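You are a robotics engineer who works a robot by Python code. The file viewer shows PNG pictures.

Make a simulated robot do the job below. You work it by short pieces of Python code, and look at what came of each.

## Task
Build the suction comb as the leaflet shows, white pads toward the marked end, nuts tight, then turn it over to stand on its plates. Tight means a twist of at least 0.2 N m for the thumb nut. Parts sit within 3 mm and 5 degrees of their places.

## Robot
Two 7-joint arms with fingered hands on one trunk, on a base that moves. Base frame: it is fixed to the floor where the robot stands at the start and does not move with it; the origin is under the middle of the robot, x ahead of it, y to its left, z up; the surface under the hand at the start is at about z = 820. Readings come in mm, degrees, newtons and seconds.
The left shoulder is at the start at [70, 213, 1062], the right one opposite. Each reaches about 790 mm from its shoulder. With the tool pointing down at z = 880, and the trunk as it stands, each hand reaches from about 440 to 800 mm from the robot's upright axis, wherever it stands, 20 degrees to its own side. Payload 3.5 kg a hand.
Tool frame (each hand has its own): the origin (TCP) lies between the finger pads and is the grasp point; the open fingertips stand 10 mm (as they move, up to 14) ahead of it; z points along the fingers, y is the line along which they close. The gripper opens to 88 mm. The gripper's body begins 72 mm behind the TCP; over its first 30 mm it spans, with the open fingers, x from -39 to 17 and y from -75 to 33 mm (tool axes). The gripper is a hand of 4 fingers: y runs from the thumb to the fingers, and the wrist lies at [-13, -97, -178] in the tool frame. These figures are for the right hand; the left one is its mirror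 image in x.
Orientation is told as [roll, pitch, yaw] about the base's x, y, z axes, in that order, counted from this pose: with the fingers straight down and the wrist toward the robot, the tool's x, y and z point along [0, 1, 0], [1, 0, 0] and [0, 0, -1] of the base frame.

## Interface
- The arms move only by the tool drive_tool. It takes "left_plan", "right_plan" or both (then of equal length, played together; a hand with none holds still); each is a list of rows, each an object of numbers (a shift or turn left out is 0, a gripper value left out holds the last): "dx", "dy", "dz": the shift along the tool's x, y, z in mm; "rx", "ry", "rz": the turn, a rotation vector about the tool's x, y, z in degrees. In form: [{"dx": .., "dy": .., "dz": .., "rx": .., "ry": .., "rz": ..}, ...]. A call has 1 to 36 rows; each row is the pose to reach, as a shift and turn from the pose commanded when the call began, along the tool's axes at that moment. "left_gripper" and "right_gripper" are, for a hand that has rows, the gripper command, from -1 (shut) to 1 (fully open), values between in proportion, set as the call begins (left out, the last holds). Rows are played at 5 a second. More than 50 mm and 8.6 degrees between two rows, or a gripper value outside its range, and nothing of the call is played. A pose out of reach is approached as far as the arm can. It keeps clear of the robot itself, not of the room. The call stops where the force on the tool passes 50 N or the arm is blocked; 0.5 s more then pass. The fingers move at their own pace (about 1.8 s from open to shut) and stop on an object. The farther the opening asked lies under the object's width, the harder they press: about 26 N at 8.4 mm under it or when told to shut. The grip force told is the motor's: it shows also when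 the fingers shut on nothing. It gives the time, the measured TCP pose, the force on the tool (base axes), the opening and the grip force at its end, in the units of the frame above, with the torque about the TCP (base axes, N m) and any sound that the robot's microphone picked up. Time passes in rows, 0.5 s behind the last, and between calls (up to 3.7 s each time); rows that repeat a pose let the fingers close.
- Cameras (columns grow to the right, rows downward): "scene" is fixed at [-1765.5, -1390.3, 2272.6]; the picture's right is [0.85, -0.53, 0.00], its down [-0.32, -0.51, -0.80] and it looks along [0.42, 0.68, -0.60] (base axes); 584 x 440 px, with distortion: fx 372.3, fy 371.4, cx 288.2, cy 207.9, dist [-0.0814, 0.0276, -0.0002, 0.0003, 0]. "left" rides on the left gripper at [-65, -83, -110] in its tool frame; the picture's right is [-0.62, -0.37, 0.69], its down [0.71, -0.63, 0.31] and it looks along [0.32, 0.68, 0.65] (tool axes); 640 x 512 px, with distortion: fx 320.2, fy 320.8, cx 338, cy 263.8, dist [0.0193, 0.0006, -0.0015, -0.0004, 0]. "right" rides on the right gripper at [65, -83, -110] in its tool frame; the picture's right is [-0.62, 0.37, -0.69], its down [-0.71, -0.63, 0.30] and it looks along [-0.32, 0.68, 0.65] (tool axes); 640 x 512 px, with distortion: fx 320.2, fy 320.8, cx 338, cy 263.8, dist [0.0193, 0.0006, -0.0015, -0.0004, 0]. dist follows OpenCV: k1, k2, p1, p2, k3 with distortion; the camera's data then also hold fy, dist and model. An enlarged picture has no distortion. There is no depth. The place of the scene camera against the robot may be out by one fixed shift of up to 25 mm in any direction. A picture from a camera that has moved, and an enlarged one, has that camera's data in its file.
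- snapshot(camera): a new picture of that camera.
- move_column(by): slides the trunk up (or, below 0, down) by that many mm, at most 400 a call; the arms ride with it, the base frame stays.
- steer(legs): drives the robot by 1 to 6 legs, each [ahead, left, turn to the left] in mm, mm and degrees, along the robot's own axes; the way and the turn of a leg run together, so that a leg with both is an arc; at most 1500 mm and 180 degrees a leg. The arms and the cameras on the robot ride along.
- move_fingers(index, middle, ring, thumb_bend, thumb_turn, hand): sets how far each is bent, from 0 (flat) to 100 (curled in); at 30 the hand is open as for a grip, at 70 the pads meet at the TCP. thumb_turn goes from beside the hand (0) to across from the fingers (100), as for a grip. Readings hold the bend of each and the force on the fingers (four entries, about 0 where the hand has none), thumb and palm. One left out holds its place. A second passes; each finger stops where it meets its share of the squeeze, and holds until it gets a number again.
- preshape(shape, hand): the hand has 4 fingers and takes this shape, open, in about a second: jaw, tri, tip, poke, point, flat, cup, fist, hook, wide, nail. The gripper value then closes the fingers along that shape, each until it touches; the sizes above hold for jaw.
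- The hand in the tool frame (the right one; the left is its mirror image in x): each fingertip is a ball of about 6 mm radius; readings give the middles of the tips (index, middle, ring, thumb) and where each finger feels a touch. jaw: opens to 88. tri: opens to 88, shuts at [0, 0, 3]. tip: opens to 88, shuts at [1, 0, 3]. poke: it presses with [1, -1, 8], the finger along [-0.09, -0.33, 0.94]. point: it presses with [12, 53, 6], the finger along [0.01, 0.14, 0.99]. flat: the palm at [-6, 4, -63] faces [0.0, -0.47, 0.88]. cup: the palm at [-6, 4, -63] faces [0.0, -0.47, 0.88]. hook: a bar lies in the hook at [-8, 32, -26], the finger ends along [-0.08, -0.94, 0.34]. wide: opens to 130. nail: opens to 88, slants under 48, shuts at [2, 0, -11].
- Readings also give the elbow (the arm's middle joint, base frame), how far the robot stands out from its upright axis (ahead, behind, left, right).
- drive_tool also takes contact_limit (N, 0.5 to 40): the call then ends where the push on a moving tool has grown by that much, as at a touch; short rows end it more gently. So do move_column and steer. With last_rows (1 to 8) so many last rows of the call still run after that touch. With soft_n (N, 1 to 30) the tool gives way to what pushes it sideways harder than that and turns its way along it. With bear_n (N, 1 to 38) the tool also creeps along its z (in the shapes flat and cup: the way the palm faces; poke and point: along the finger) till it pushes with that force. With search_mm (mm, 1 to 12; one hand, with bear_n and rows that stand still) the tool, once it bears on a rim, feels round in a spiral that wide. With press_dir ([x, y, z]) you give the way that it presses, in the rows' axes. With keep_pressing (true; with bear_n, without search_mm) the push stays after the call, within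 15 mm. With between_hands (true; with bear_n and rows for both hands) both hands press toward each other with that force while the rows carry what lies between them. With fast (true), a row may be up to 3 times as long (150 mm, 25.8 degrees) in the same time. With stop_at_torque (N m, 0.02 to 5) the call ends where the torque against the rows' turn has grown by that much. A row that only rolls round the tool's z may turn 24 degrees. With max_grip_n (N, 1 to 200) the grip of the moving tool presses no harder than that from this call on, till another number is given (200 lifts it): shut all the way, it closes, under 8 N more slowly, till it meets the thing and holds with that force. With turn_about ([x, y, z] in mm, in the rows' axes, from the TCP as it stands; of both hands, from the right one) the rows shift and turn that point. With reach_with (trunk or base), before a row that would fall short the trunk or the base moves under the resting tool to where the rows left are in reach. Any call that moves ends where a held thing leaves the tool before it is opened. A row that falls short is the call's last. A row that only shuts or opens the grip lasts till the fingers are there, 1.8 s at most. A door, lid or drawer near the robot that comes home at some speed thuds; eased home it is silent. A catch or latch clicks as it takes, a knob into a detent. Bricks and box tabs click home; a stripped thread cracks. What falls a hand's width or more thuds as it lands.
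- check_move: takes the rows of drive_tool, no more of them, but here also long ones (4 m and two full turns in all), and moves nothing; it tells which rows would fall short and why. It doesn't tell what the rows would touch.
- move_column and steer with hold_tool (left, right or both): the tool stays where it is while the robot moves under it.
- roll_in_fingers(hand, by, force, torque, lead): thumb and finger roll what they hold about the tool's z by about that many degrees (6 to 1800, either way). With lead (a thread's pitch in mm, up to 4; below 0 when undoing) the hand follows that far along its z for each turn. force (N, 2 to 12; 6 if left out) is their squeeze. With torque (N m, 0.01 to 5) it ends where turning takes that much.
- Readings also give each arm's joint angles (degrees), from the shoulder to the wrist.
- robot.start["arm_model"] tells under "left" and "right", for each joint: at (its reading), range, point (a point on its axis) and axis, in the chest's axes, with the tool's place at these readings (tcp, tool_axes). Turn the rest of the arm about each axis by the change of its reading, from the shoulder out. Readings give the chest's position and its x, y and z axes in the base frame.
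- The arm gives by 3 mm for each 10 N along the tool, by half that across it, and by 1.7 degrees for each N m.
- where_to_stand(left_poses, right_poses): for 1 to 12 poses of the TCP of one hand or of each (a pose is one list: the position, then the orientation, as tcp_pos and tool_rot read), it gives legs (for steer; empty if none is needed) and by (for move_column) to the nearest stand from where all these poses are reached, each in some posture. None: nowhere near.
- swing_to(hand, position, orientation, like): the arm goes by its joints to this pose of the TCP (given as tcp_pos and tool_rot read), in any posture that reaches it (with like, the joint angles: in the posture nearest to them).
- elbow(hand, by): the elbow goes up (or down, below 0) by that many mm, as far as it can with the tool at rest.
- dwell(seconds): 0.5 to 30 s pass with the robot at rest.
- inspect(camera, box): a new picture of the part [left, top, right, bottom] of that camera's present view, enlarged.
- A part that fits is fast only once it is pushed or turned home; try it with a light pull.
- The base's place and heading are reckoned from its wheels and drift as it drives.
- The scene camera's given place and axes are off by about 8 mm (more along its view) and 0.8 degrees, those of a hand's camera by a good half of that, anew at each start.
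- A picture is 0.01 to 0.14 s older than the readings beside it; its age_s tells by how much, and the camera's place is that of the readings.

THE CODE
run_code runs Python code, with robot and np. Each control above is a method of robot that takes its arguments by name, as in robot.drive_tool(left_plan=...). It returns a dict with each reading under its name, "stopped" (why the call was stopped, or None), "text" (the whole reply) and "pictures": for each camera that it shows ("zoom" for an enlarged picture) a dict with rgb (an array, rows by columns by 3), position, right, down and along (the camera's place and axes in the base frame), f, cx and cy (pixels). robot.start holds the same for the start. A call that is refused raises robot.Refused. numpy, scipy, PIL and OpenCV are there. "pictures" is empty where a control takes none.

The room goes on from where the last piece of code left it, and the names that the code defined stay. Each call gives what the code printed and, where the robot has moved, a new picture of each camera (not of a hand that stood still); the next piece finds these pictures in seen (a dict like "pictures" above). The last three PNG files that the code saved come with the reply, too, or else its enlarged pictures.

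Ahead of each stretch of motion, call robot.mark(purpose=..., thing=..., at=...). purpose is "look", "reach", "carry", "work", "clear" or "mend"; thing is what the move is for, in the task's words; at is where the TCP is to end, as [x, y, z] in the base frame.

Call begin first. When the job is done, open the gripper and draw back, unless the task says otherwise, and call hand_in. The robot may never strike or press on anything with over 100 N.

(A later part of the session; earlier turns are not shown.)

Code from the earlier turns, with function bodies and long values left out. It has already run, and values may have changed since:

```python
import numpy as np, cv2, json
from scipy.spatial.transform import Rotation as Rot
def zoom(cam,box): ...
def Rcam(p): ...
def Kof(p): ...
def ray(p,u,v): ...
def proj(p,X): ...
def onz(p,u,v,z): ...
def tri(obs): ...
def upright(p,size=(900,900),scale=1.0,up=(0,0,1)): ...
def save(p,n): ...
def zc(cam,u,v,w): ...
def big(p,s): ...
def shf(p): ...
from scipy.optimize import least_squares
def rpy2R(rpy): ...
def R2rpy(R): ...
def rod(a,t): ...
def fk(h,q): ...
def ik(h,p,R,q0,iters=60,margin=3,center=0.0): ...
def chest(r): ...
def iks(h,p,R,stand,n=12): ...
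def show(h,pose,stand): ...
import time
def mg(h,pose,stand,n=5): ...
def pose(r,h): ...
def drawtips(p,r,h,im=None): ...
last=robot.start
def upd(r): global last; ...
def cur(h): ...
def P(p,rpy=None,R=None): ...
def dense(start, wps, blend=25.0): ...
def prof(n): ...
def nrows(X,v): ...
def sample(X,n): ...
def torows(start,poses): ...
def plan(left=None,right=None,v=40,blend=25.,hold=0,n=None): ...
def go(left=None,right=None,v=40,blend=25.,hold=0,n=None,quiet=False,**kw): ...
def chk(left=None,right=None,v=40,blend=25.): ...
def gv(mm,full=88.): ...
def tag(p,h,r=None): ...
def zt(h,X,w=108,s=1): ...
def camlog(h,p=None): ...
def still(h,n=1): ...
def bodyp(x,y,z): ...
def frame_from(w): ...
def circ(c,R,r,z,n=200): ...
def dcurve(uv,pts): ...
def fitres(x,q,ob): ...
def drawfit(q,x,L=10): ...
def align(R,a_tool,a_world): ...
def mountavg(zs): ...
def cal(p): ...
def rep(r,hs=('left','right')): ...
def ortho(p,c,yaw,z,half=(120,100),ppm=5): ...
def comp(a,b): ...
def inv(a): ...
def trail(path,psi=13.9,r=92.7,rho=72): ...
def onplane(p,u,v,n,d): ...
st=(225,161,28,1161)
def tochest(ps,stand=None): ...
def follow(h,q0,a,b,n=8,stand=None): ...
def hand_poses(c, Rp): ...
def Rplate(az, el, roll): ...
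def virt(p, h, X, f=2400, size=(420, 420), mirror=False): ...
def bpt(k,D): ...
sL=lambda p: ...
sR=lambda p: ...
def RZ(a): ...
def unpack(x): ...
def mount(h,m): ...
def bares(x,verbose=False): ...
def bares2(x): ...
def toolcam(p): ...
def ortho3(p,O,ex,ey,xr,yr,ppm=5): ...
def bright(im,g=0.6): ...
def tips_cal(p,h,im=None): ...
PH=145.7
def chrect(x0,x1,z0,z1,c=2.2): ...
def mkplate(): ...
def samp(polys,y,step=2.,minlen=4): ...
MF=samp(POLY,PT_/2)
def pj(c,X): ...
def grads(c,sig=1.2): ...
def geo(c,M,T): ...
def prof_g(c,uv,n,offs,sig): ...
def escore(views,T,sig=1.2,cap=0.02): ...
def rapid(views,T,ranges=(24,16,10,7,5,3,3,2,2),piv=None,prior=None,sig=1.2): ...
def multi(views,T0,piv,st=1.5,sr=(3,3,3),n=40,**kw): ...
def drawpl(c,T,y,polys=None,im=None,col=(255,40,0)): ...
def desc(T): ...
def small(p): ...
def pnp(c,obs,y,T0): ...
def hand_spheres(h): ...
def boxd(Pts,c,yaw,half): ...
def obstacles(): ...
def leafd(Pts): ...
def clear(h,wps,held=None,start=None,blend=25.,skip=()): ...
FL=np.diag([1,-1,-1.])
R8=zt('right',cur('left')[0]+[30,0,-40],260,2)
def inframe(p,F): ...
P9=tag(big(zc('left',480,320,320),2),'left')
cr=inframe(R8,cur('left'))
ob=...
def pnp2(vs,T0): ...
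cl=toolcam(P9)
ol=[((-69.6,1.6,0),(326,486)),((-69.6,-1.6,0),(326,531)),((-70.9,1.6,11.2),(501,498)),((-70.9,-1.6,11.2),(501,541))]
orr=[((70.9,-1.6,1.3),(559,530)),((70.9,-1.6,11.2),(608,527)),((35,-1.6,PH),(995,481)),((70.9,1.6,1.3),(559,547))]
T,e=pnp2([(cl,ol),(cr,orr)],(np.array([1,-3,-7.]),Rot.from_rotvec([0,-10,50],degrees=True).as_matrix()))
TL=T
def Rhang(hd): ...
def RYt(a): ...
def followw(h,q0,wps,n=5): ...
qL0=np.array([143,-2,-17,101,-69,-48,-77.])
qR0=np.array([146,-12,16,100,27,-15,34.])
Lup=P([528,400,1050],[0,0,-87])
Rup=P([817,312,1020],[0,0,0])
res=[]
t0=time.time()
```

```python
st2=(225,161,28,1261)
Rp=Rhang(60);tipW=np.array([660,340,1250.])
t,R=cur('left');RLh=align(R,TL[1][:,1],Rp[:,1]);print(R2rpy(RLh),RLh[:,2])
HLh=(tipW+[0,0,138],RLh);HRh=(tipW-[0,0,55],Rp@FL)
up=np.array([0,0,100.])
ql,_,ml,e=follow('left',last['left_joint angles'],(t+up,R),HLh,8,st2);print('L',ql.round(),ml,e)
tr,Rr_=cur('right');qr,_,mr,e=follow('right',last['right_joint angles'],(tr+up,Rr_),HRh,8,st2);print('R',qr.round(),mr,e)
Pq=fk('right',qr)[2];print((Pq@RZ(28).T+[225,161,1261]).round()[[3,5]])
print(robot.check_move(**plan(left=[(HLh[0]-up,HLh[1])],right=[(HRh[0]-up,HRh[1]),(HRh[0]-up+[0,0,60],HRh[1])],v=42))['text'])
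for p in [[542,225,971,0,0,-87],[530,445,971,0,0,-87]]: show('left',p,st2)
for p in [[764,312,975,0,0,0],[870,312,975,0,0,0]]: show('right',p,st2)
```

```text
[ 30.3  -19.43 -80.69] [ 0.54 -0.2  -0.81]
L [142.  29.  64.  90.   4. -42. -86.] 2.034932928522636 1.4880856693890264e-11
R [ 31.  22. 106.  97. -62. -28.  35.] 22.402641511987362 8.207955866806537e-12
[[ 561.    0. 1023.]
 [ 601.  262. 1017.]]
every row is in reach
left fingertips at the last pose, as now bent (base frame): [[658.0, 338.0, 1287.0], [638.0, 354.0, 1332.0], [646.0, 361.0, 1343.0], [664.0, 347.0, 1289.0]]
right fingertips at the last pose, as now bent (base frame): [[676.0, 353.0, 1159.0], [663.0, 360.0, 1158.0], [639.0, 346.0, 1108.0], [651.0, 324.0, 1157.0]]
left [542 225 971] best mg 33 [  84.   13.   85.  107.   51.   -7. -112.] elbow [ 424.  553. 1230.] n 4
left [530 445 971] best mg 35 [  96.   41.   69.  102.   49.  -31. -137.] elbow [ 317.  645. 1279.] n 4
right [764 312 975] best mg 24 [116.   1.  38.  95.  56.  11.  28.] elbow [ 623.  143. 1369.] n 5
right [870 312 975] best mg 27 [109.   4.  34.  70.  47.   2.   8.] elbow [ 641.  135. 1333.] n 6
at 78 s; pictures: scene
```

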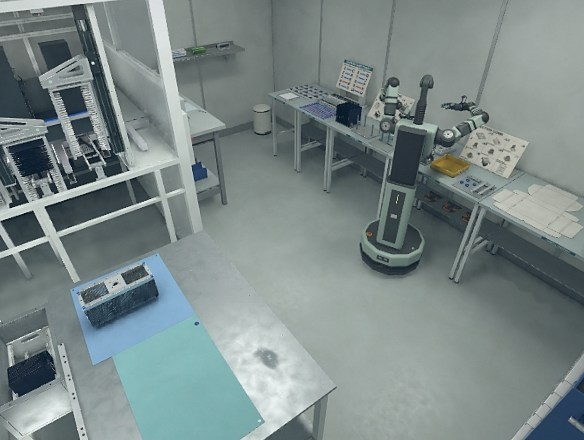

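```python
tipW=np.array([670,340,1285.]);HLh=(tipW+[0,0,138],RLh);HRh=(tipW-[0,0,42],Rp@FL)
robot.mark(purpose='carry',thing='plate 1',at=list(HLh[0]))
r=upd(robot.move_column(by=100));rep(r);print(r['left_fingertips']);st=(225,161,28,r['chest position'][2])
wl=[(np.array([560,460,1410.]),RLh),HLh];wr=[HRh]
s=robot.check_move(**plan(left=wl,right=wr,v=28,blend=40))['text'];print(s)
if 'every row is in reach' in s and r['left_finger forces'][0]>3:
    r=go(left=wl,right=wr,v=28,blend=40,hold=2,right_gripper=gv(30));print(r['left_fingertips'],r['left_finger forces'],r['left_elbow'],r['right_elbow'])
    R9=tag(big(zc('right',270,330,330),2),'right');save(bright(R9['rgb'],.8),'a.png')
```

```text
t 80.2 stopped: None 
  left [530.4, 485.1, 1214.4] [44.5, -0.1, -87.0] F [0.4, 0.0, -0.8] T [-0.06, 0.01, 0.01] op 0.0 gf 4.8 q [164, 4, -29, 126, -70, -25, -120]
  right [754.3, 346.9, 1304.0] [79.9, 11.9, 53.8] F [-0.3, -0.5, 0.5] T [0.02, -0.02, 0.01] op 23.9 gf 0.1 q [123, 40, 45, 77, -28, -50, 31]
[[-3.0, 0.8, 2.8], [6.6, -1.6, -48.1], [20.8, -4.2, -53.9], [5.5, -5.6, 1.6]]
every row is in reach
left fingertips at the last pose, as now bent (base frame): [[666.0, 339.0, 1421.0], [646.0, 355.0, 1466.0], [654.0, 362.0, 1477.0], [672.0, 349.0, 1423.0]]
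right fingertips at the last pose, as now bent (base frame): [[686.0, 351.0, 1248.0], [674.0, 358.0, 1247.0], [650.0, 345.0, 1196.0], [661.0, 323.0, 1245.0]]
t 86.1 stopped: None 
  left [666.9, 341.6, 1422.8] [30.6, -19.2, -80.7] F [0.1, -0.2, -0.7] T [0.0, 0.0, -0.03] op 0.0 gf 5.3 q [157, 7, 19, 75, -60, -37, -45]
  right [671.5, 335.2, 1247.6] [-179.9, -0.5, 60.1] F [-0.3, -0.3, -0.4] T [0.04, 0.04, -0.01] op 28.7 gf 0.1 q [44, 26, 96, 102, -69, -16, 37]
  >> ['the right forearm leant on something, up to 32 N', 'hardest press of base, trunk or arm so far: 32 N']
[[-3.0, 0.8, 2.8], [6.6, -1.6, -48.1], [20.8, -4.2, -53.9], [5.9, -4.8, 2.1]] [5.5, 0.1, 0.1, 0.0, 5.4, 0.0] [295.8, 470.0, 1519.9] [605.9, 3.5, 1067.0]
at 86 s; hardest press of base, trunk or arm so far: 32 N; pictures: scene, right, left, a.png
```

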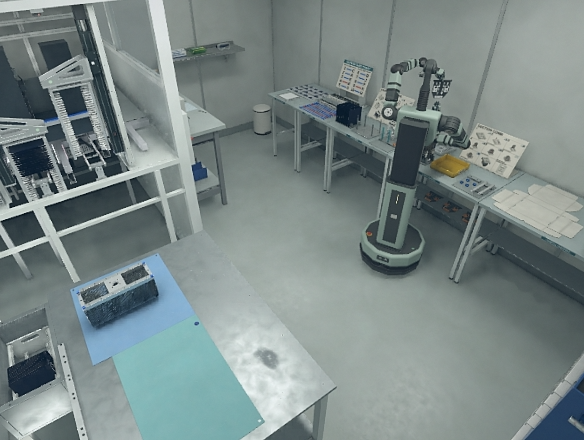

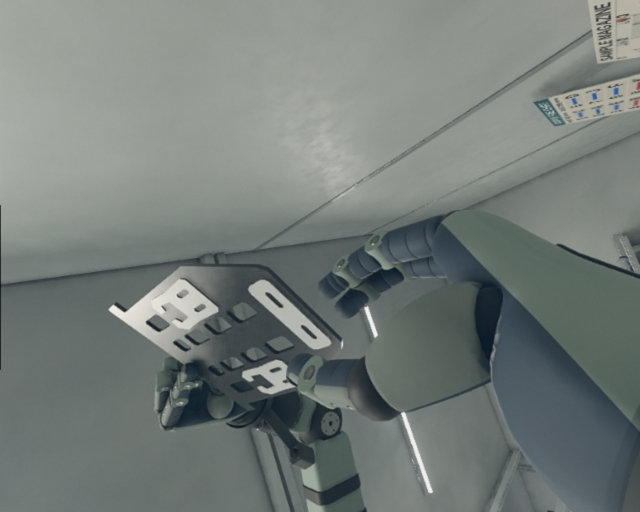

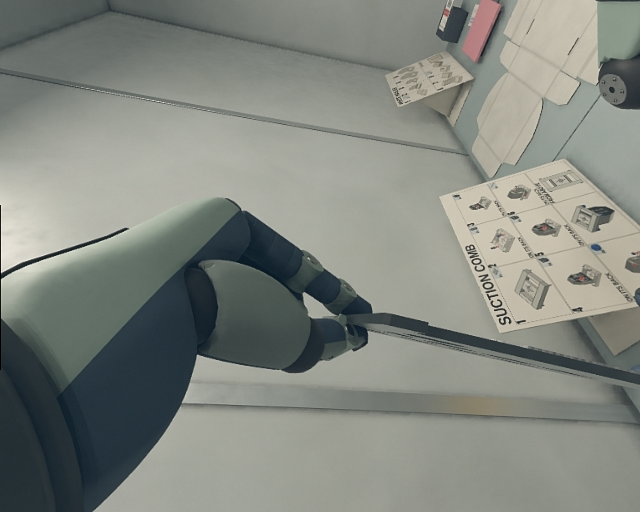

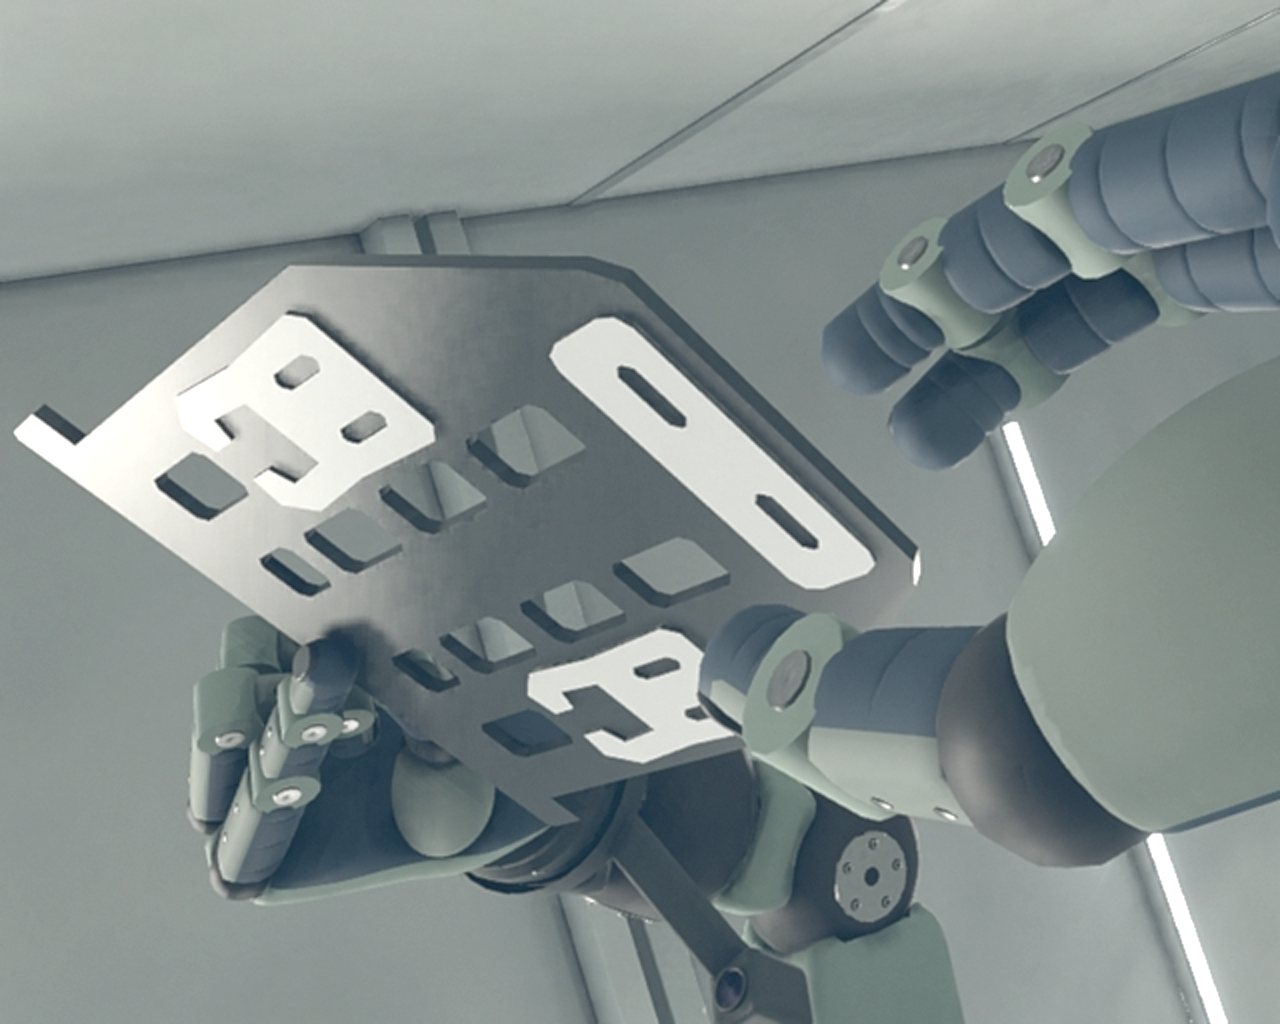

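```python
Sq=shf(big(zc('scene',440,140,70),2));save(Sq,'a.png')
cr=toolcam(R9)
ob=[((70.9,1.3),(14,432)),((61.5,11.2),(76,443)),((61.5,99.7),(287,268)),((35,PH),(624,283)),((-35,PH),(913,558)),((41.4,28.3),(202,485)),((16.7,23.9),(295,571)),((16.7,103.5),(527,443)),((-16.7,103.5),(672,571)),((-16.7,23.9),(425,668)),((-41.4,28.3),(527,732))]
T,e=pnp(cr,ob,1.6,(np.array([0,0,180.]),FL));print(desc(T),e)
TR=rapid([(cr,MF)],T,ranges=(8,5,3,3,2,2));print(TR[0],Rot.from_matrix(TR[1]@FL).as_rotvec(degrees=True),escore([(cr,MF)],TR),'tip',TR[0]+TR[1]@[0,0,PH])
save(drawpl(cr,TR,1.6),'b.png')
save(bright(ortho3(cr,TR[0]+TR[1]@[0,2.6,0],TR[1][:,0],TR[1][:,2],(-80,80),(-10,155),6),.8),'c.png')
```

```text
pos [ -1.1   6.2 180.4] rot [-171.78    3.4     0.87] 17.033616038871287
[ -0.82   4.77 176.6 ] [ 7.49 -0.01 -1.83] 0.7999078700786822 tip [-0.49 23.74 32.14]
at 86 s; hardest press of base, trunk or arm so far: 32 N; pictures: a.png, b.png, c.png
```

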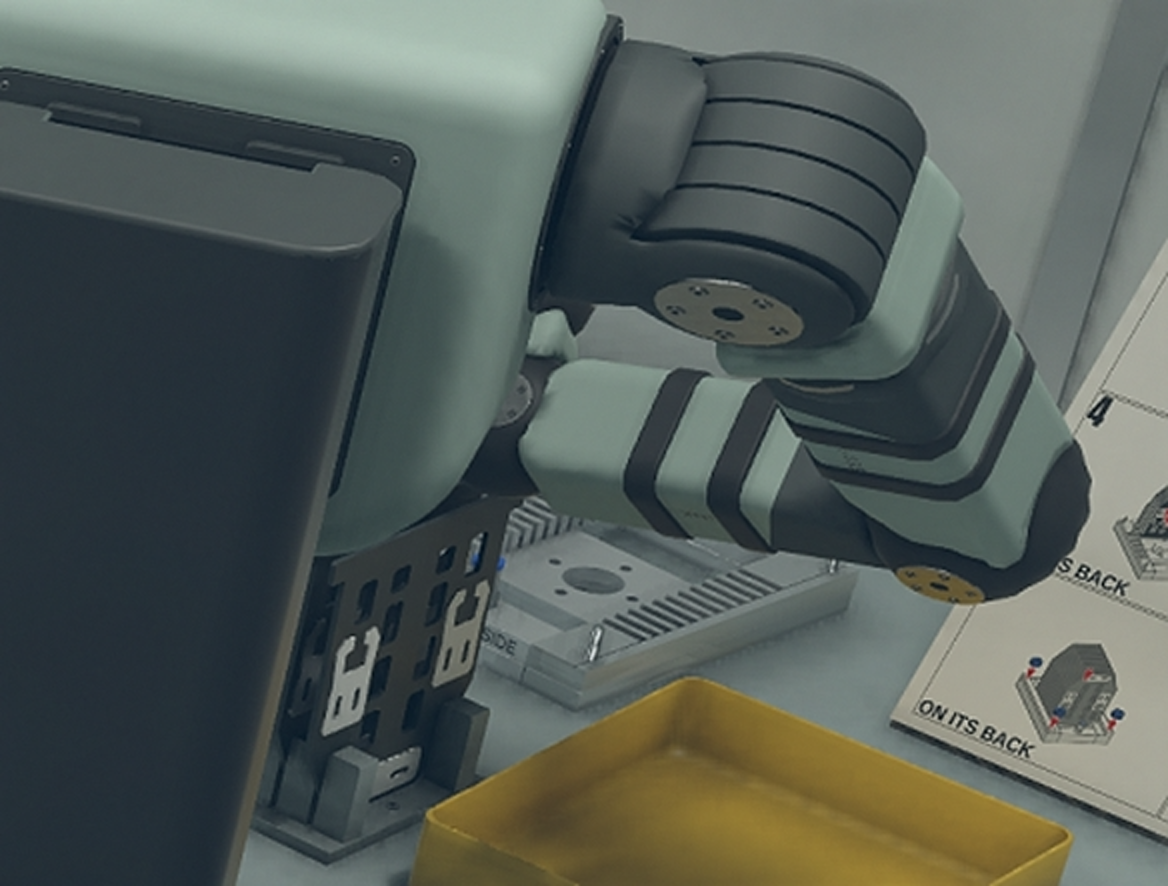

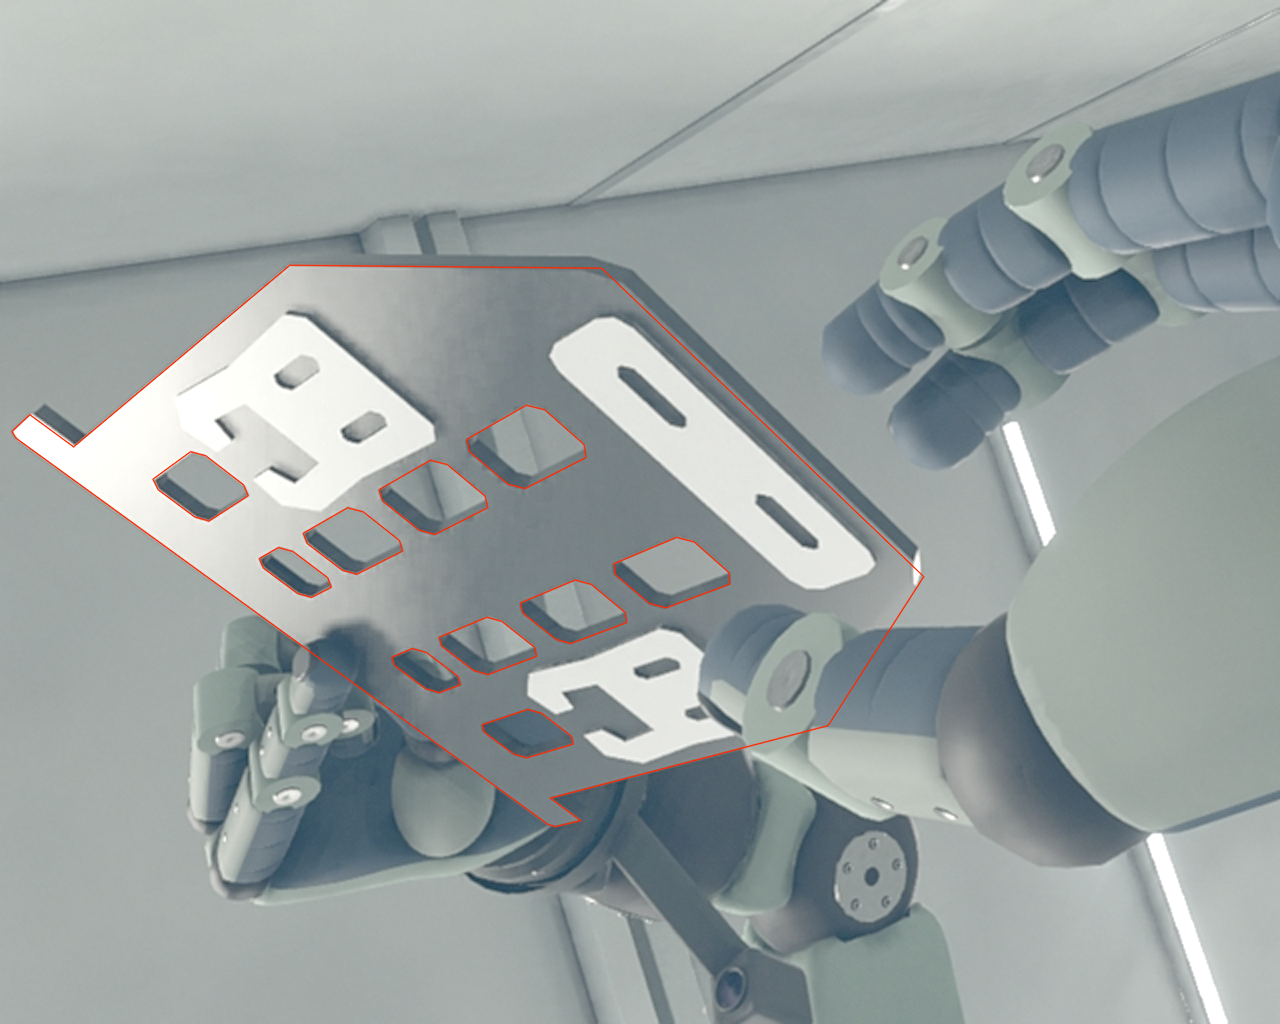

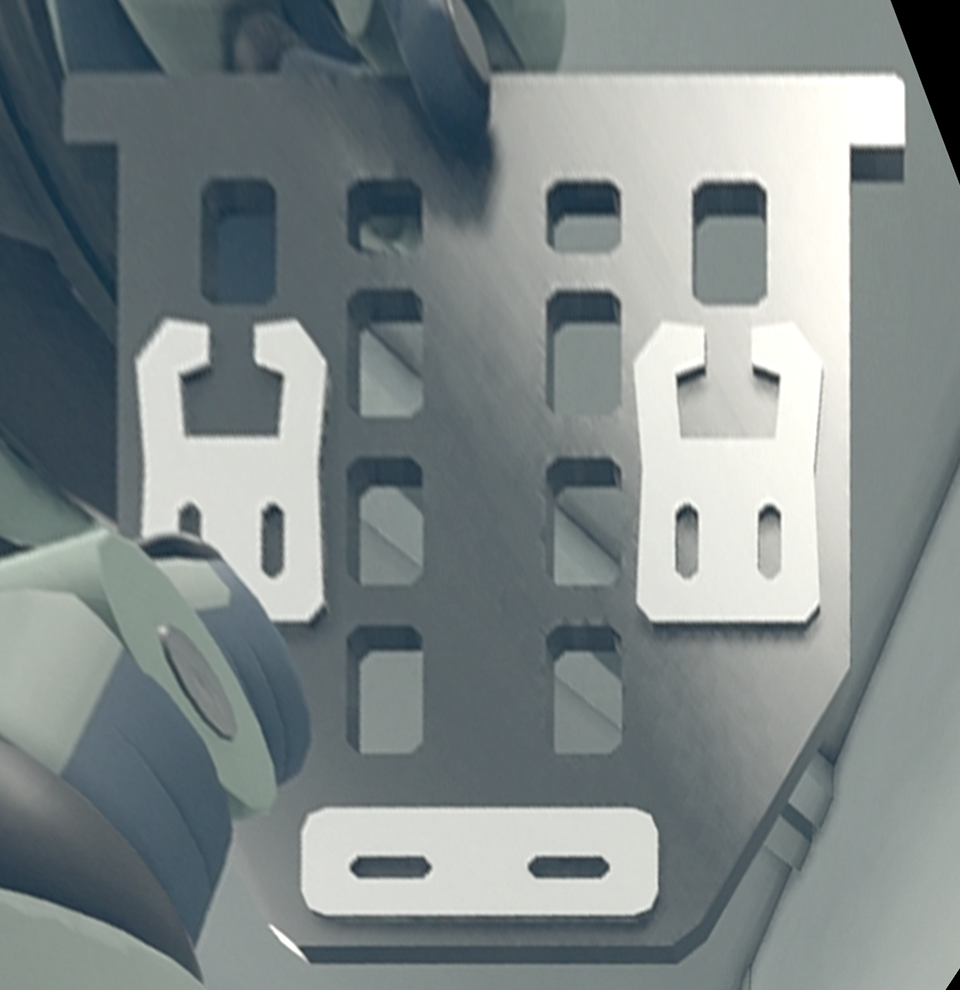

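```python
PH=146.8
def mkplate():
    half=[(69.6,0),(70.9,1.3),(70.9,11.2),(61.5,11.2),(61.5,99.7),(36.6,143.6),(32,PH)]
    polys=[half+[(-x,z) for x,z in half[::-1]]]
    for s in(1,-1):
        for z0,z1 in[(17.6,30.2),(36,57.5),(64.4,85.9),(92.8,114.2)]: polys.append([(s*x,z) for x,z in chrect(10.3,23.1,z0,z1)])
        polys.append([(s*x,z) for x,z in chrect(35,47.8,17.6,39)])
    return polys
POLY=mkplate();MB=samp(POLY,-1.6);MF0=samp(POLY,1.6)
sp=[((u-480)/6,(v-60)/6) for u,v in[(663,322),(705,326),(705,360),(676,372),(681,438),(777,438),(781,372),(752,360),(752,326),(795,322),(823,358),(815,470),(820,607),(805,622),(653,622),(637,607),(642,470),(634,358)]]
PADS=[sp,[(-x,z) for x,z in sp],chrect(-29.7,29.7,124.8,142.5,3)]
MP=samp(PADS,2.6);MF=(np.vstack([MF0[0],MP[0]]),np.vstack([MF0[1],MP[1]]))
TR=rapid([(cr,MF)],TR,ranges=(3,3,2,2));PW=comp(cur('right'),TR);print(TR[0],escore([(cr,MF)],TR))
def grasp_on(PW,d,y=0.5): return (PW[0]+PW[1]@[0,y,PH-(d-3.3)],PW[1]@FL)
G=grasp_on(PW,10);print(G[0],R2rpy(G[1]),HRh[0])
def gofrom(h,start,wps,v=20,blend=8,**kw):
    X=dense(start,wps,blend);ps=sample(X,nrows(X,v));r=upd(robot.drive_tool(**{h+'_plan':torows(start,ps)},**kw));rep(r,[h]);return r
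robot.mark(purpose='reach',thing='plate 1',at=list(G[0]))
pre=(G[0]-G[1][:,2]*17,G[1])
r=gofrom('right',HRh,[(HRh[0]+[0,0,16],HRh[1]),pre],v=14,blend=5,right_gripper=gv(22))
R10=tag(big(zc('right',270,330,330),2),'right');cr=toolcam(R10)
TR,sc=multi([(cr,MF)],comp(inv(cur('right')),PW),np.array([0,0,10.]),n=8,st=1.5,sr=(1,1,2));print(TR[0],Rot.from_matrix(TR[1]@FL).as_rotvec(degrees=True),sc,'tip',TR[0]+TR[1]@[0,0,PH])
save(drawpl(cr,TR,2.6,PADS,drawpl(cr,TR,1.6)),'a.png')
```

```text
[ -0.85   4.84 176.87] 0.8880550467663325
[ 682.09  354.71 1285.68] [-179.76   -7.95   58.29] [ 670.  340. 1243.]
t 87.9 stopped: None 
  right [683.1, 357.1, 1270.0] [-179.7, -8.2, 58.6] F [-0.5, 0.5, 0.6] T [-0.02, 0.0, 0.02] op 21.8 gf 0.0 q [47, 18, 100, 91, -72, -21, 41]
  >> ['the right forearm leant on something, up to 28 N', 'hardest press of base, trunk or arm so far: 32 N']
[ -2.43   4.49 155.65] [-0.48 -0.18 -0.35] [0.87, 0.87, 0.87, 0.61] tip [-1.97  3.25  8.86]
at 88 s; hardest press of base, trunk or arm so far: 32 N; pictures: scene, right, a.png
```

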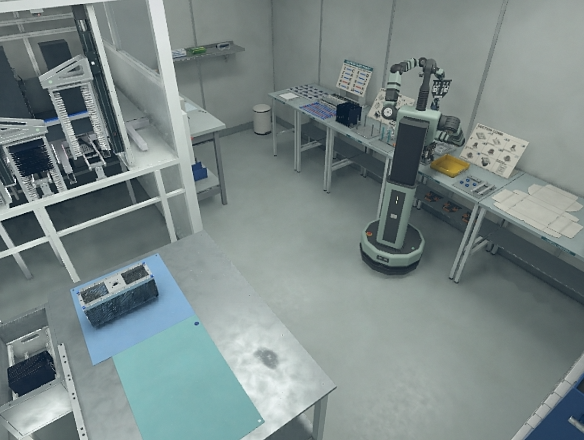

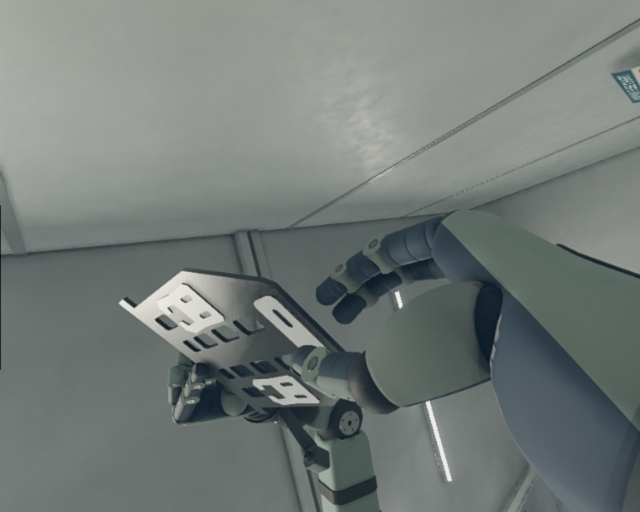

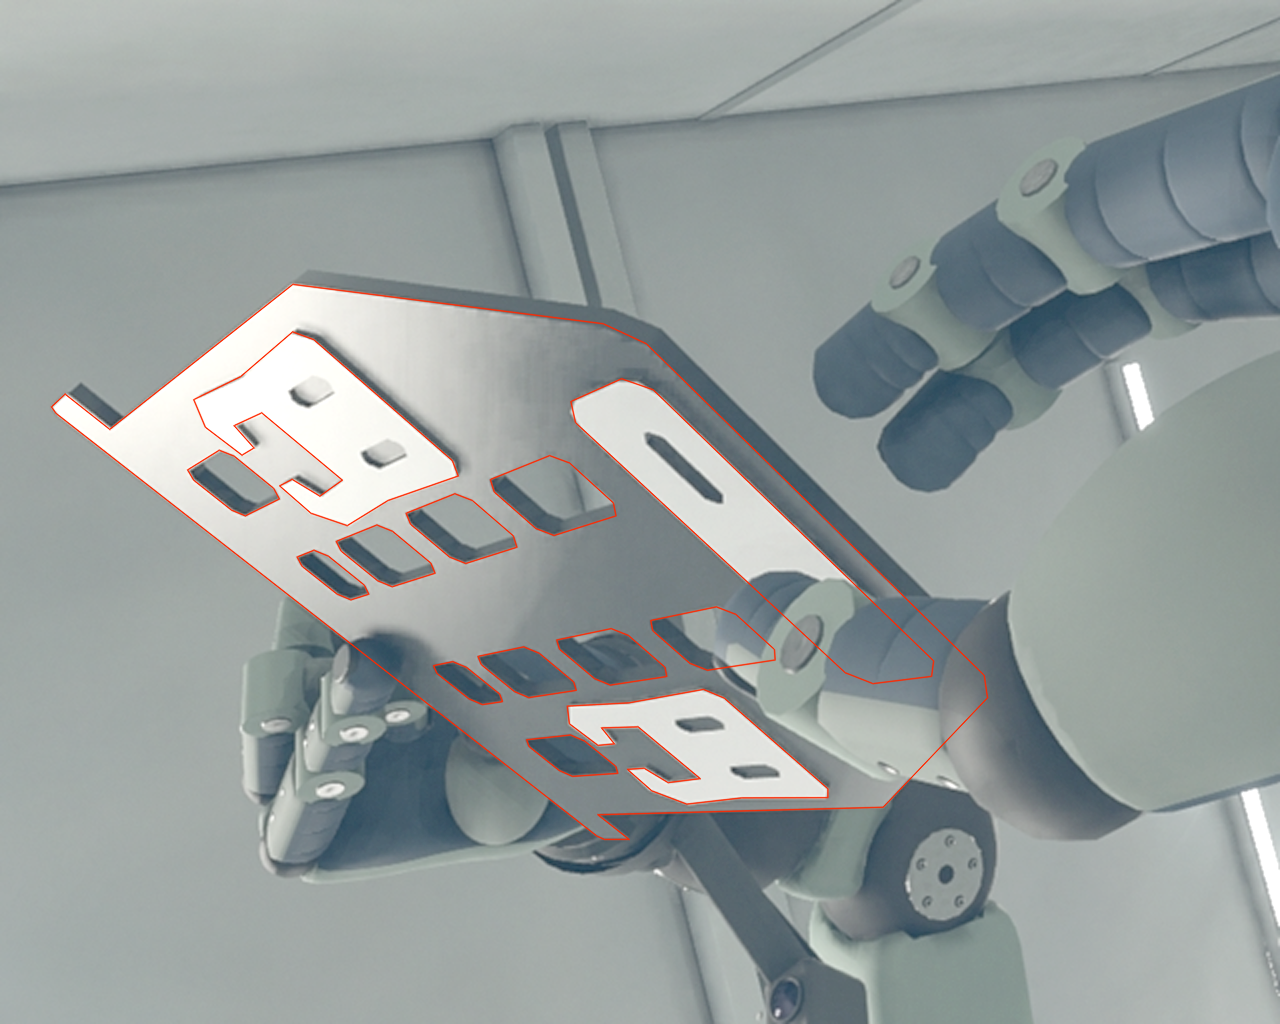

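```python
PW=comp(cur('right'),TR);G=grasp_on(PW,10)
r=go(right=[G],v=8,right_gripper=gv(16))
r=upd(robot.drive_tool(**still('right',1),right_gripper=-1,max_grip_n=12));rep(r,['right']);print(r['right_fingertips'],r['right_finger forces'],r.get('right_touch'),r['left_finger forces'])
def fitR(T0,n=10,sr=(1.5,1.5,3),st_=1.,w=340):
    p=tag(big(zc('right',265,340,w),2),'right');c=toolcam(p)
    T,sc=multi([(c,MF)],T0,np.array([0,0,PH-10]),n=n,st=st_,sr=sr,ranges=(32,24,16,10,7,5,3,3,2,2))
    print('plate in right: rot',Rot.from_matrix(T[1]@FL).as_rotvec(degrees=True).round(2),'tip',(T[0]+T[1]@[0,0,PH]).round(1),'root',T[0].round(1),sc);return T,p,c,sc[0]
TR,R11,cr,_=fitR((np.array([0,0.5,PH-6.7]),FL));save(drawpl(cr,TR,2.6,PADS,drawpl(cr,TR,1.6)),'a.png')
```

```text
t 88.8 stopped: None 
  right [681.4, 357.8, 1285.0] [-179.8, -7.7, 58.2] F [0.1, 0.3, 0.3] T [0.0, -0.02, 0.01] op 15.0 gf 0.0 q [49, 19, 99, 94, -70, -18, 39]
  >> ['hardest press of base, trunk or arm so far: 32 N']
t 90.9 stopped: None 
  right [683.5, 358.5, 1284.6] [-179.8, -7.7, 58.2] F [-0.9, -0.5, 1.1] T [-0.05, 0.02, 0.0] op 0.0 gf 11.9 q [49, 19, 100, 94, -70, -18, 39]
  >> ['hardest press of base, trunk or arm so far: 32 N']
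[[7.0, 4.2, 2.9], [-6.6, 4.8, 3.3], [-20.8, -6.6, -53.9], [-0.1, -6.0, 1.5]] [5.3, 5.1, 0.1, 0.1, 10.4, 0.0] [[7.4, 1.9, 3.2], [-7.1, 0.5, 2.8], None, [0.3, -2.5, 2.3]] [5.4, 0.1, 0.1, 0.1, 5.3, 0.0]
plate in right: rot [-0.57 -0.3   0.18] tip [-1.2 -1.3 -6.6] root [ -1.9   0.1 140.1] [0.89, 0.89, 0.89, 0.89]
at 91 s; hardest press of base, trunk or arm so far: 32 N; pictures: scene, right, a.png
```

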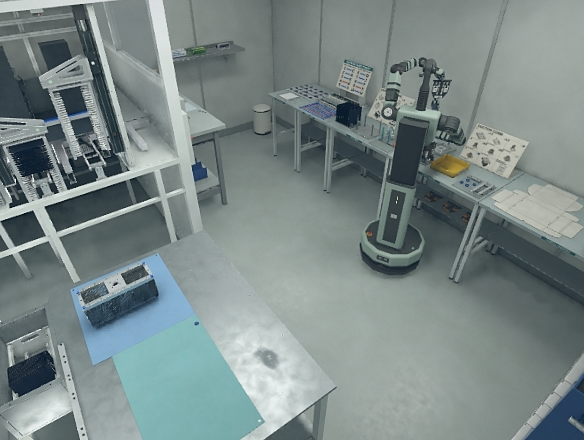

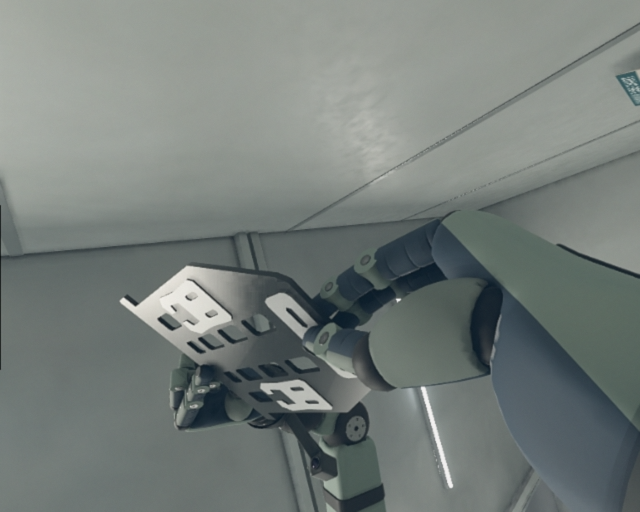

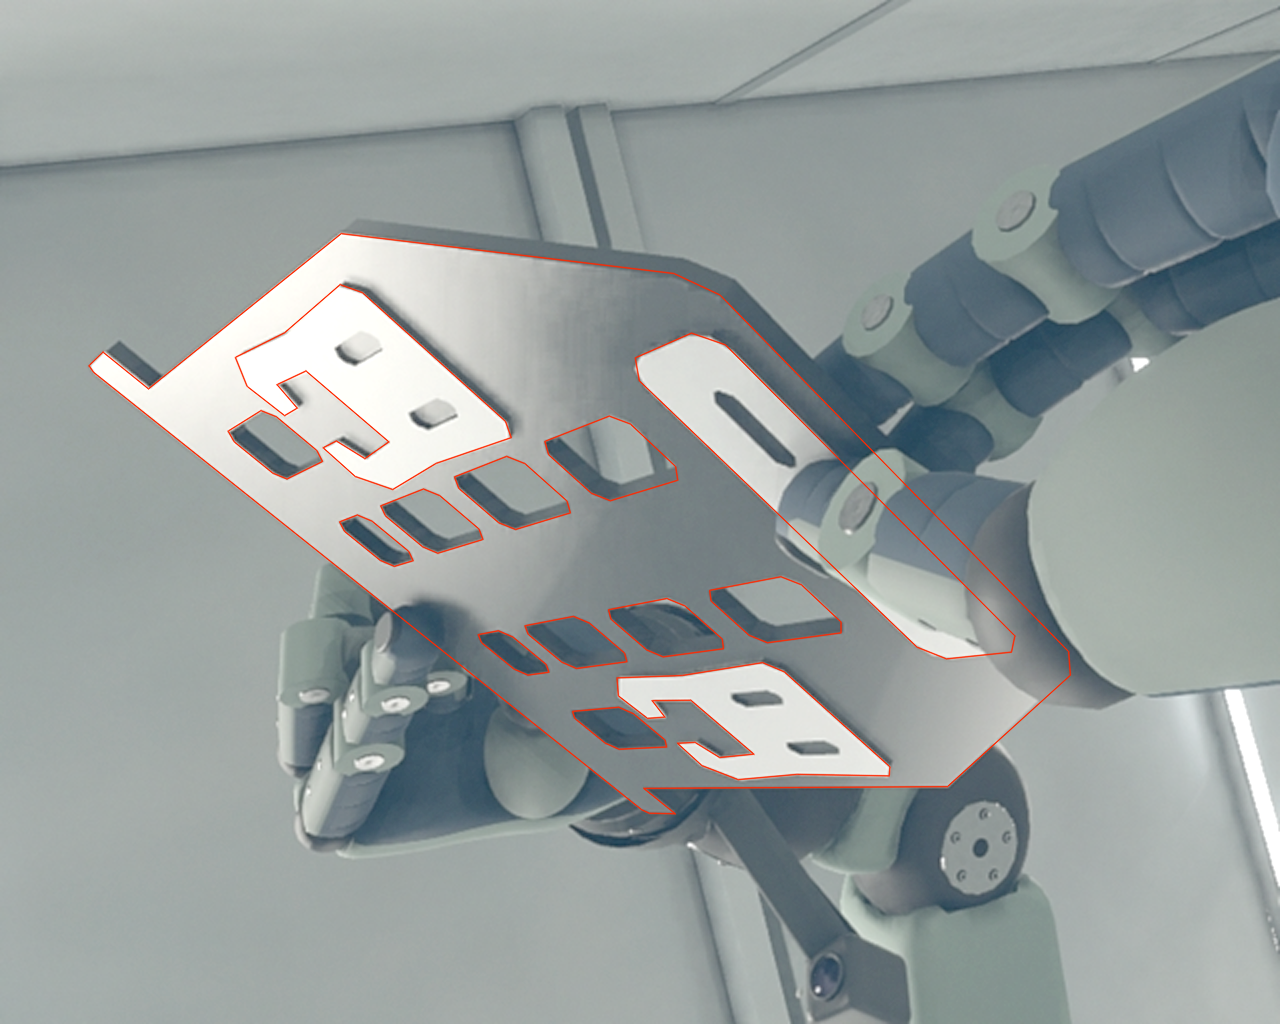

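```python
t,R=cur('left')
robot.mark(purpose='clear',thing='plate 1',at=list(t+[-10,10,35]))
r=upd(robot.drive_tool(**still('left',2),left_gripper=gv(22)));rep(r,['left'])
t,R=cur('left')
r=go(left=[(t+[-15,12,35],R)],v=20);print(r['right_fingertips'],r['right_finger forces'],r['right_wrist_force'])
TR,R11,cr,_=fitR(TR,n=20,sr=(4,2,4));save(drawpl(cr,TR,2.6,PADS,drawpl(cr,TR,1.6)),'a.png')
```

```text
t 93.5 stopped: None 
  left [664.6, 341.1, 1424.6] [30.6, -19.3, -80.7] F [0.5, 0.0, 0.3] T [-0.01, -0.01, 0.03] op 23.3 gf 0.1 q [158, 7, 19, 76, -59, -36, -45]
  >> ['hardest press of base, trunk or arm so far: 32 N']
t 94.5 stopped: None 
  left [652.8, 354.1, 1457.9] [30.6, -19.3, -80.8] F [-0.2, -0.1, -0.6] T [-0.04, -0.01, 0.03] op 23.3 gf 0.2 q [158, 10, 22, 70, -61, -43, -40]
  >> ['hardest press of base, trunk or arm so far: 32 N']
[[7.3, 3.5, 2.4], [-7.7, 4.9, 2.6], [-20.9, -3.3, -55.2], [-0.1, -6.0, 1.5]] [6.4, 5.1, 0.0, 0.1, 11.8, 0.1] [0.3, 0.6, -1.1]
plate in right: rot [ 5.87 -1.17 -1.54] tip [  1.1  -4.2 -10.3] root [ -2.1 -19.1 135.7] [0.43, 0.41, 0.36, 0.31]
at 95 s; hardest press of base, trunk or arm so far: 32 N; pictures: scene, left, a.png
```

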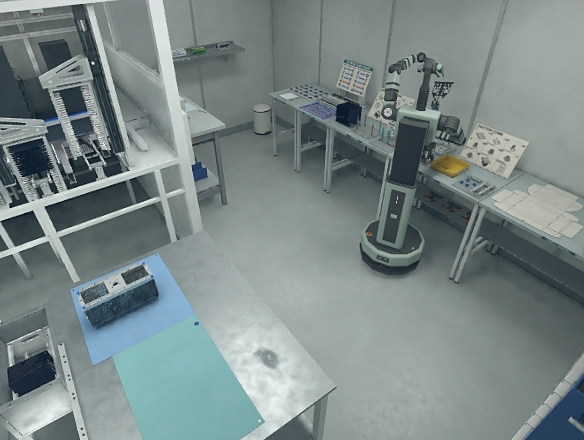

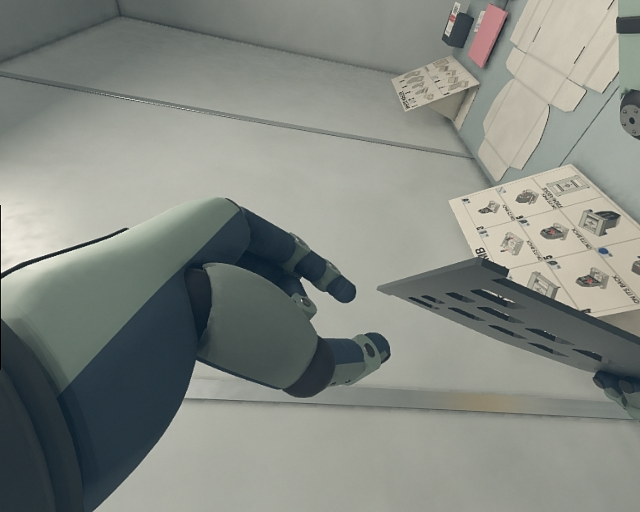

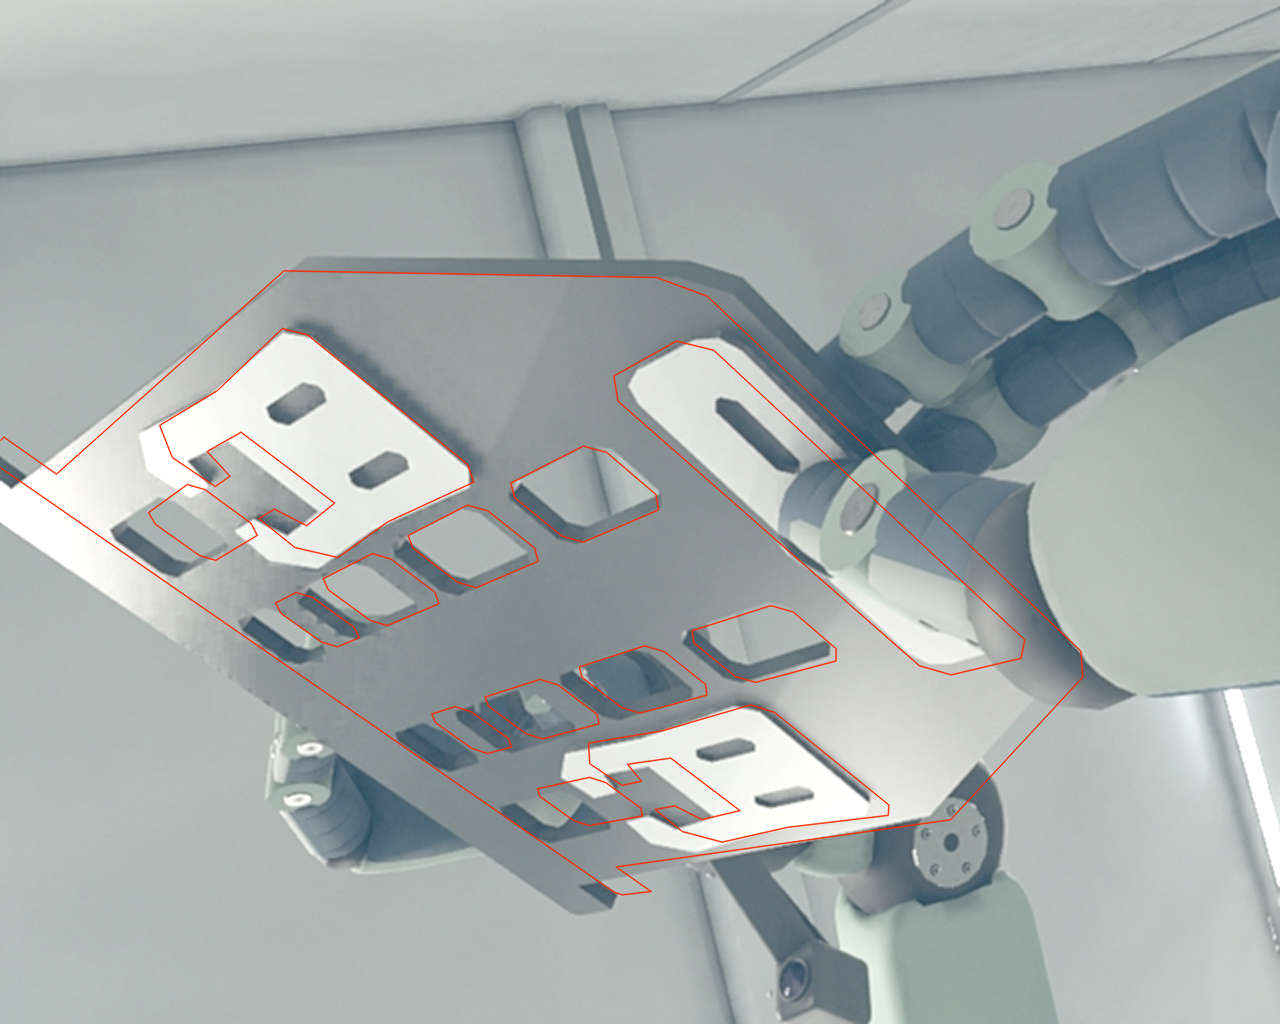

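```python
def TRguess(rx=0,ry=0,rz=0,d=10):
    Rm=Rot.from_rotvec([rx,ry,rz],degrees=True).as_matrix()@FL;return (np.array([-1,-1.3,3.3])-Rm@[0,0,PH-d],Rm)
def gridfit(c,M,mk,grid,top=12):
    sm=big({k:v for k,v in c.items() if not k.startswith('g')},0.5)
    sc=[(escore([(sm,M)],mk(*g),sig=3.,cap=0.02),g) for g in grid];sc.sort(key=lambda x:-x[0]);out=[]
    for s,g in sc[:top]:
        T=rapid([(sm,M)],mk(*g),ranges=(16,12,8,6,4,3));T=rapid([(c,M)],T,ranges=(5,3,2,2));out.append((escore([(c,M)],T),T))
    out.sort(key=lambda x:-x[0]);return out[0][1],[round(float(o[0]),2) for o in out[:4]]
import itertools
def fitR(grid=None,w=400,d=10):
    p=tag(big(zc('right',265,345,w),2),'right');c=toolcam(p)
    grid=grid or list(itertools.product(np.arange(-8,20,1.5),np.arange(-9,9.1,1.5),(-8,-4,0,4,8),[d]))
    T,sc=gridfit(c,MF,TRguess,grid)
    print('plate in right: rot',Rot.from_matrix(T[1]@FL).as_rotvec(degrees=True).round(2),'tip',(T[0]+T[1]@[0,0,PH]).round(1),'root',T[0].round(1),sc);return T,p,c,sc[0]
t0=time.time();TR,R11,cr,_=fitR();print(time.time()-t0,(cur('right')[1]@TR[1]).round(2))
save(drawpl(cr,TR,2.6,PADS,drawpl(cr,TR,1.6)),'a.png')
```

```text
plate in right: rot [10.17  1.34 -1.9 ] tip [-1.7  0.4 -6.4] root [  1.3 -25.6 138. ] [0.91, 0.91, 0.91, 0.91]
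1.5405867099761963 [[ 0.84 -0.53  0.14]
 [-0.55 -0.79  0.27]
 [-0.03 -0.31 -0.95]]
at 95 s; hardest press of base, trunk or arm so far: 32 N; pictures: a.png
```

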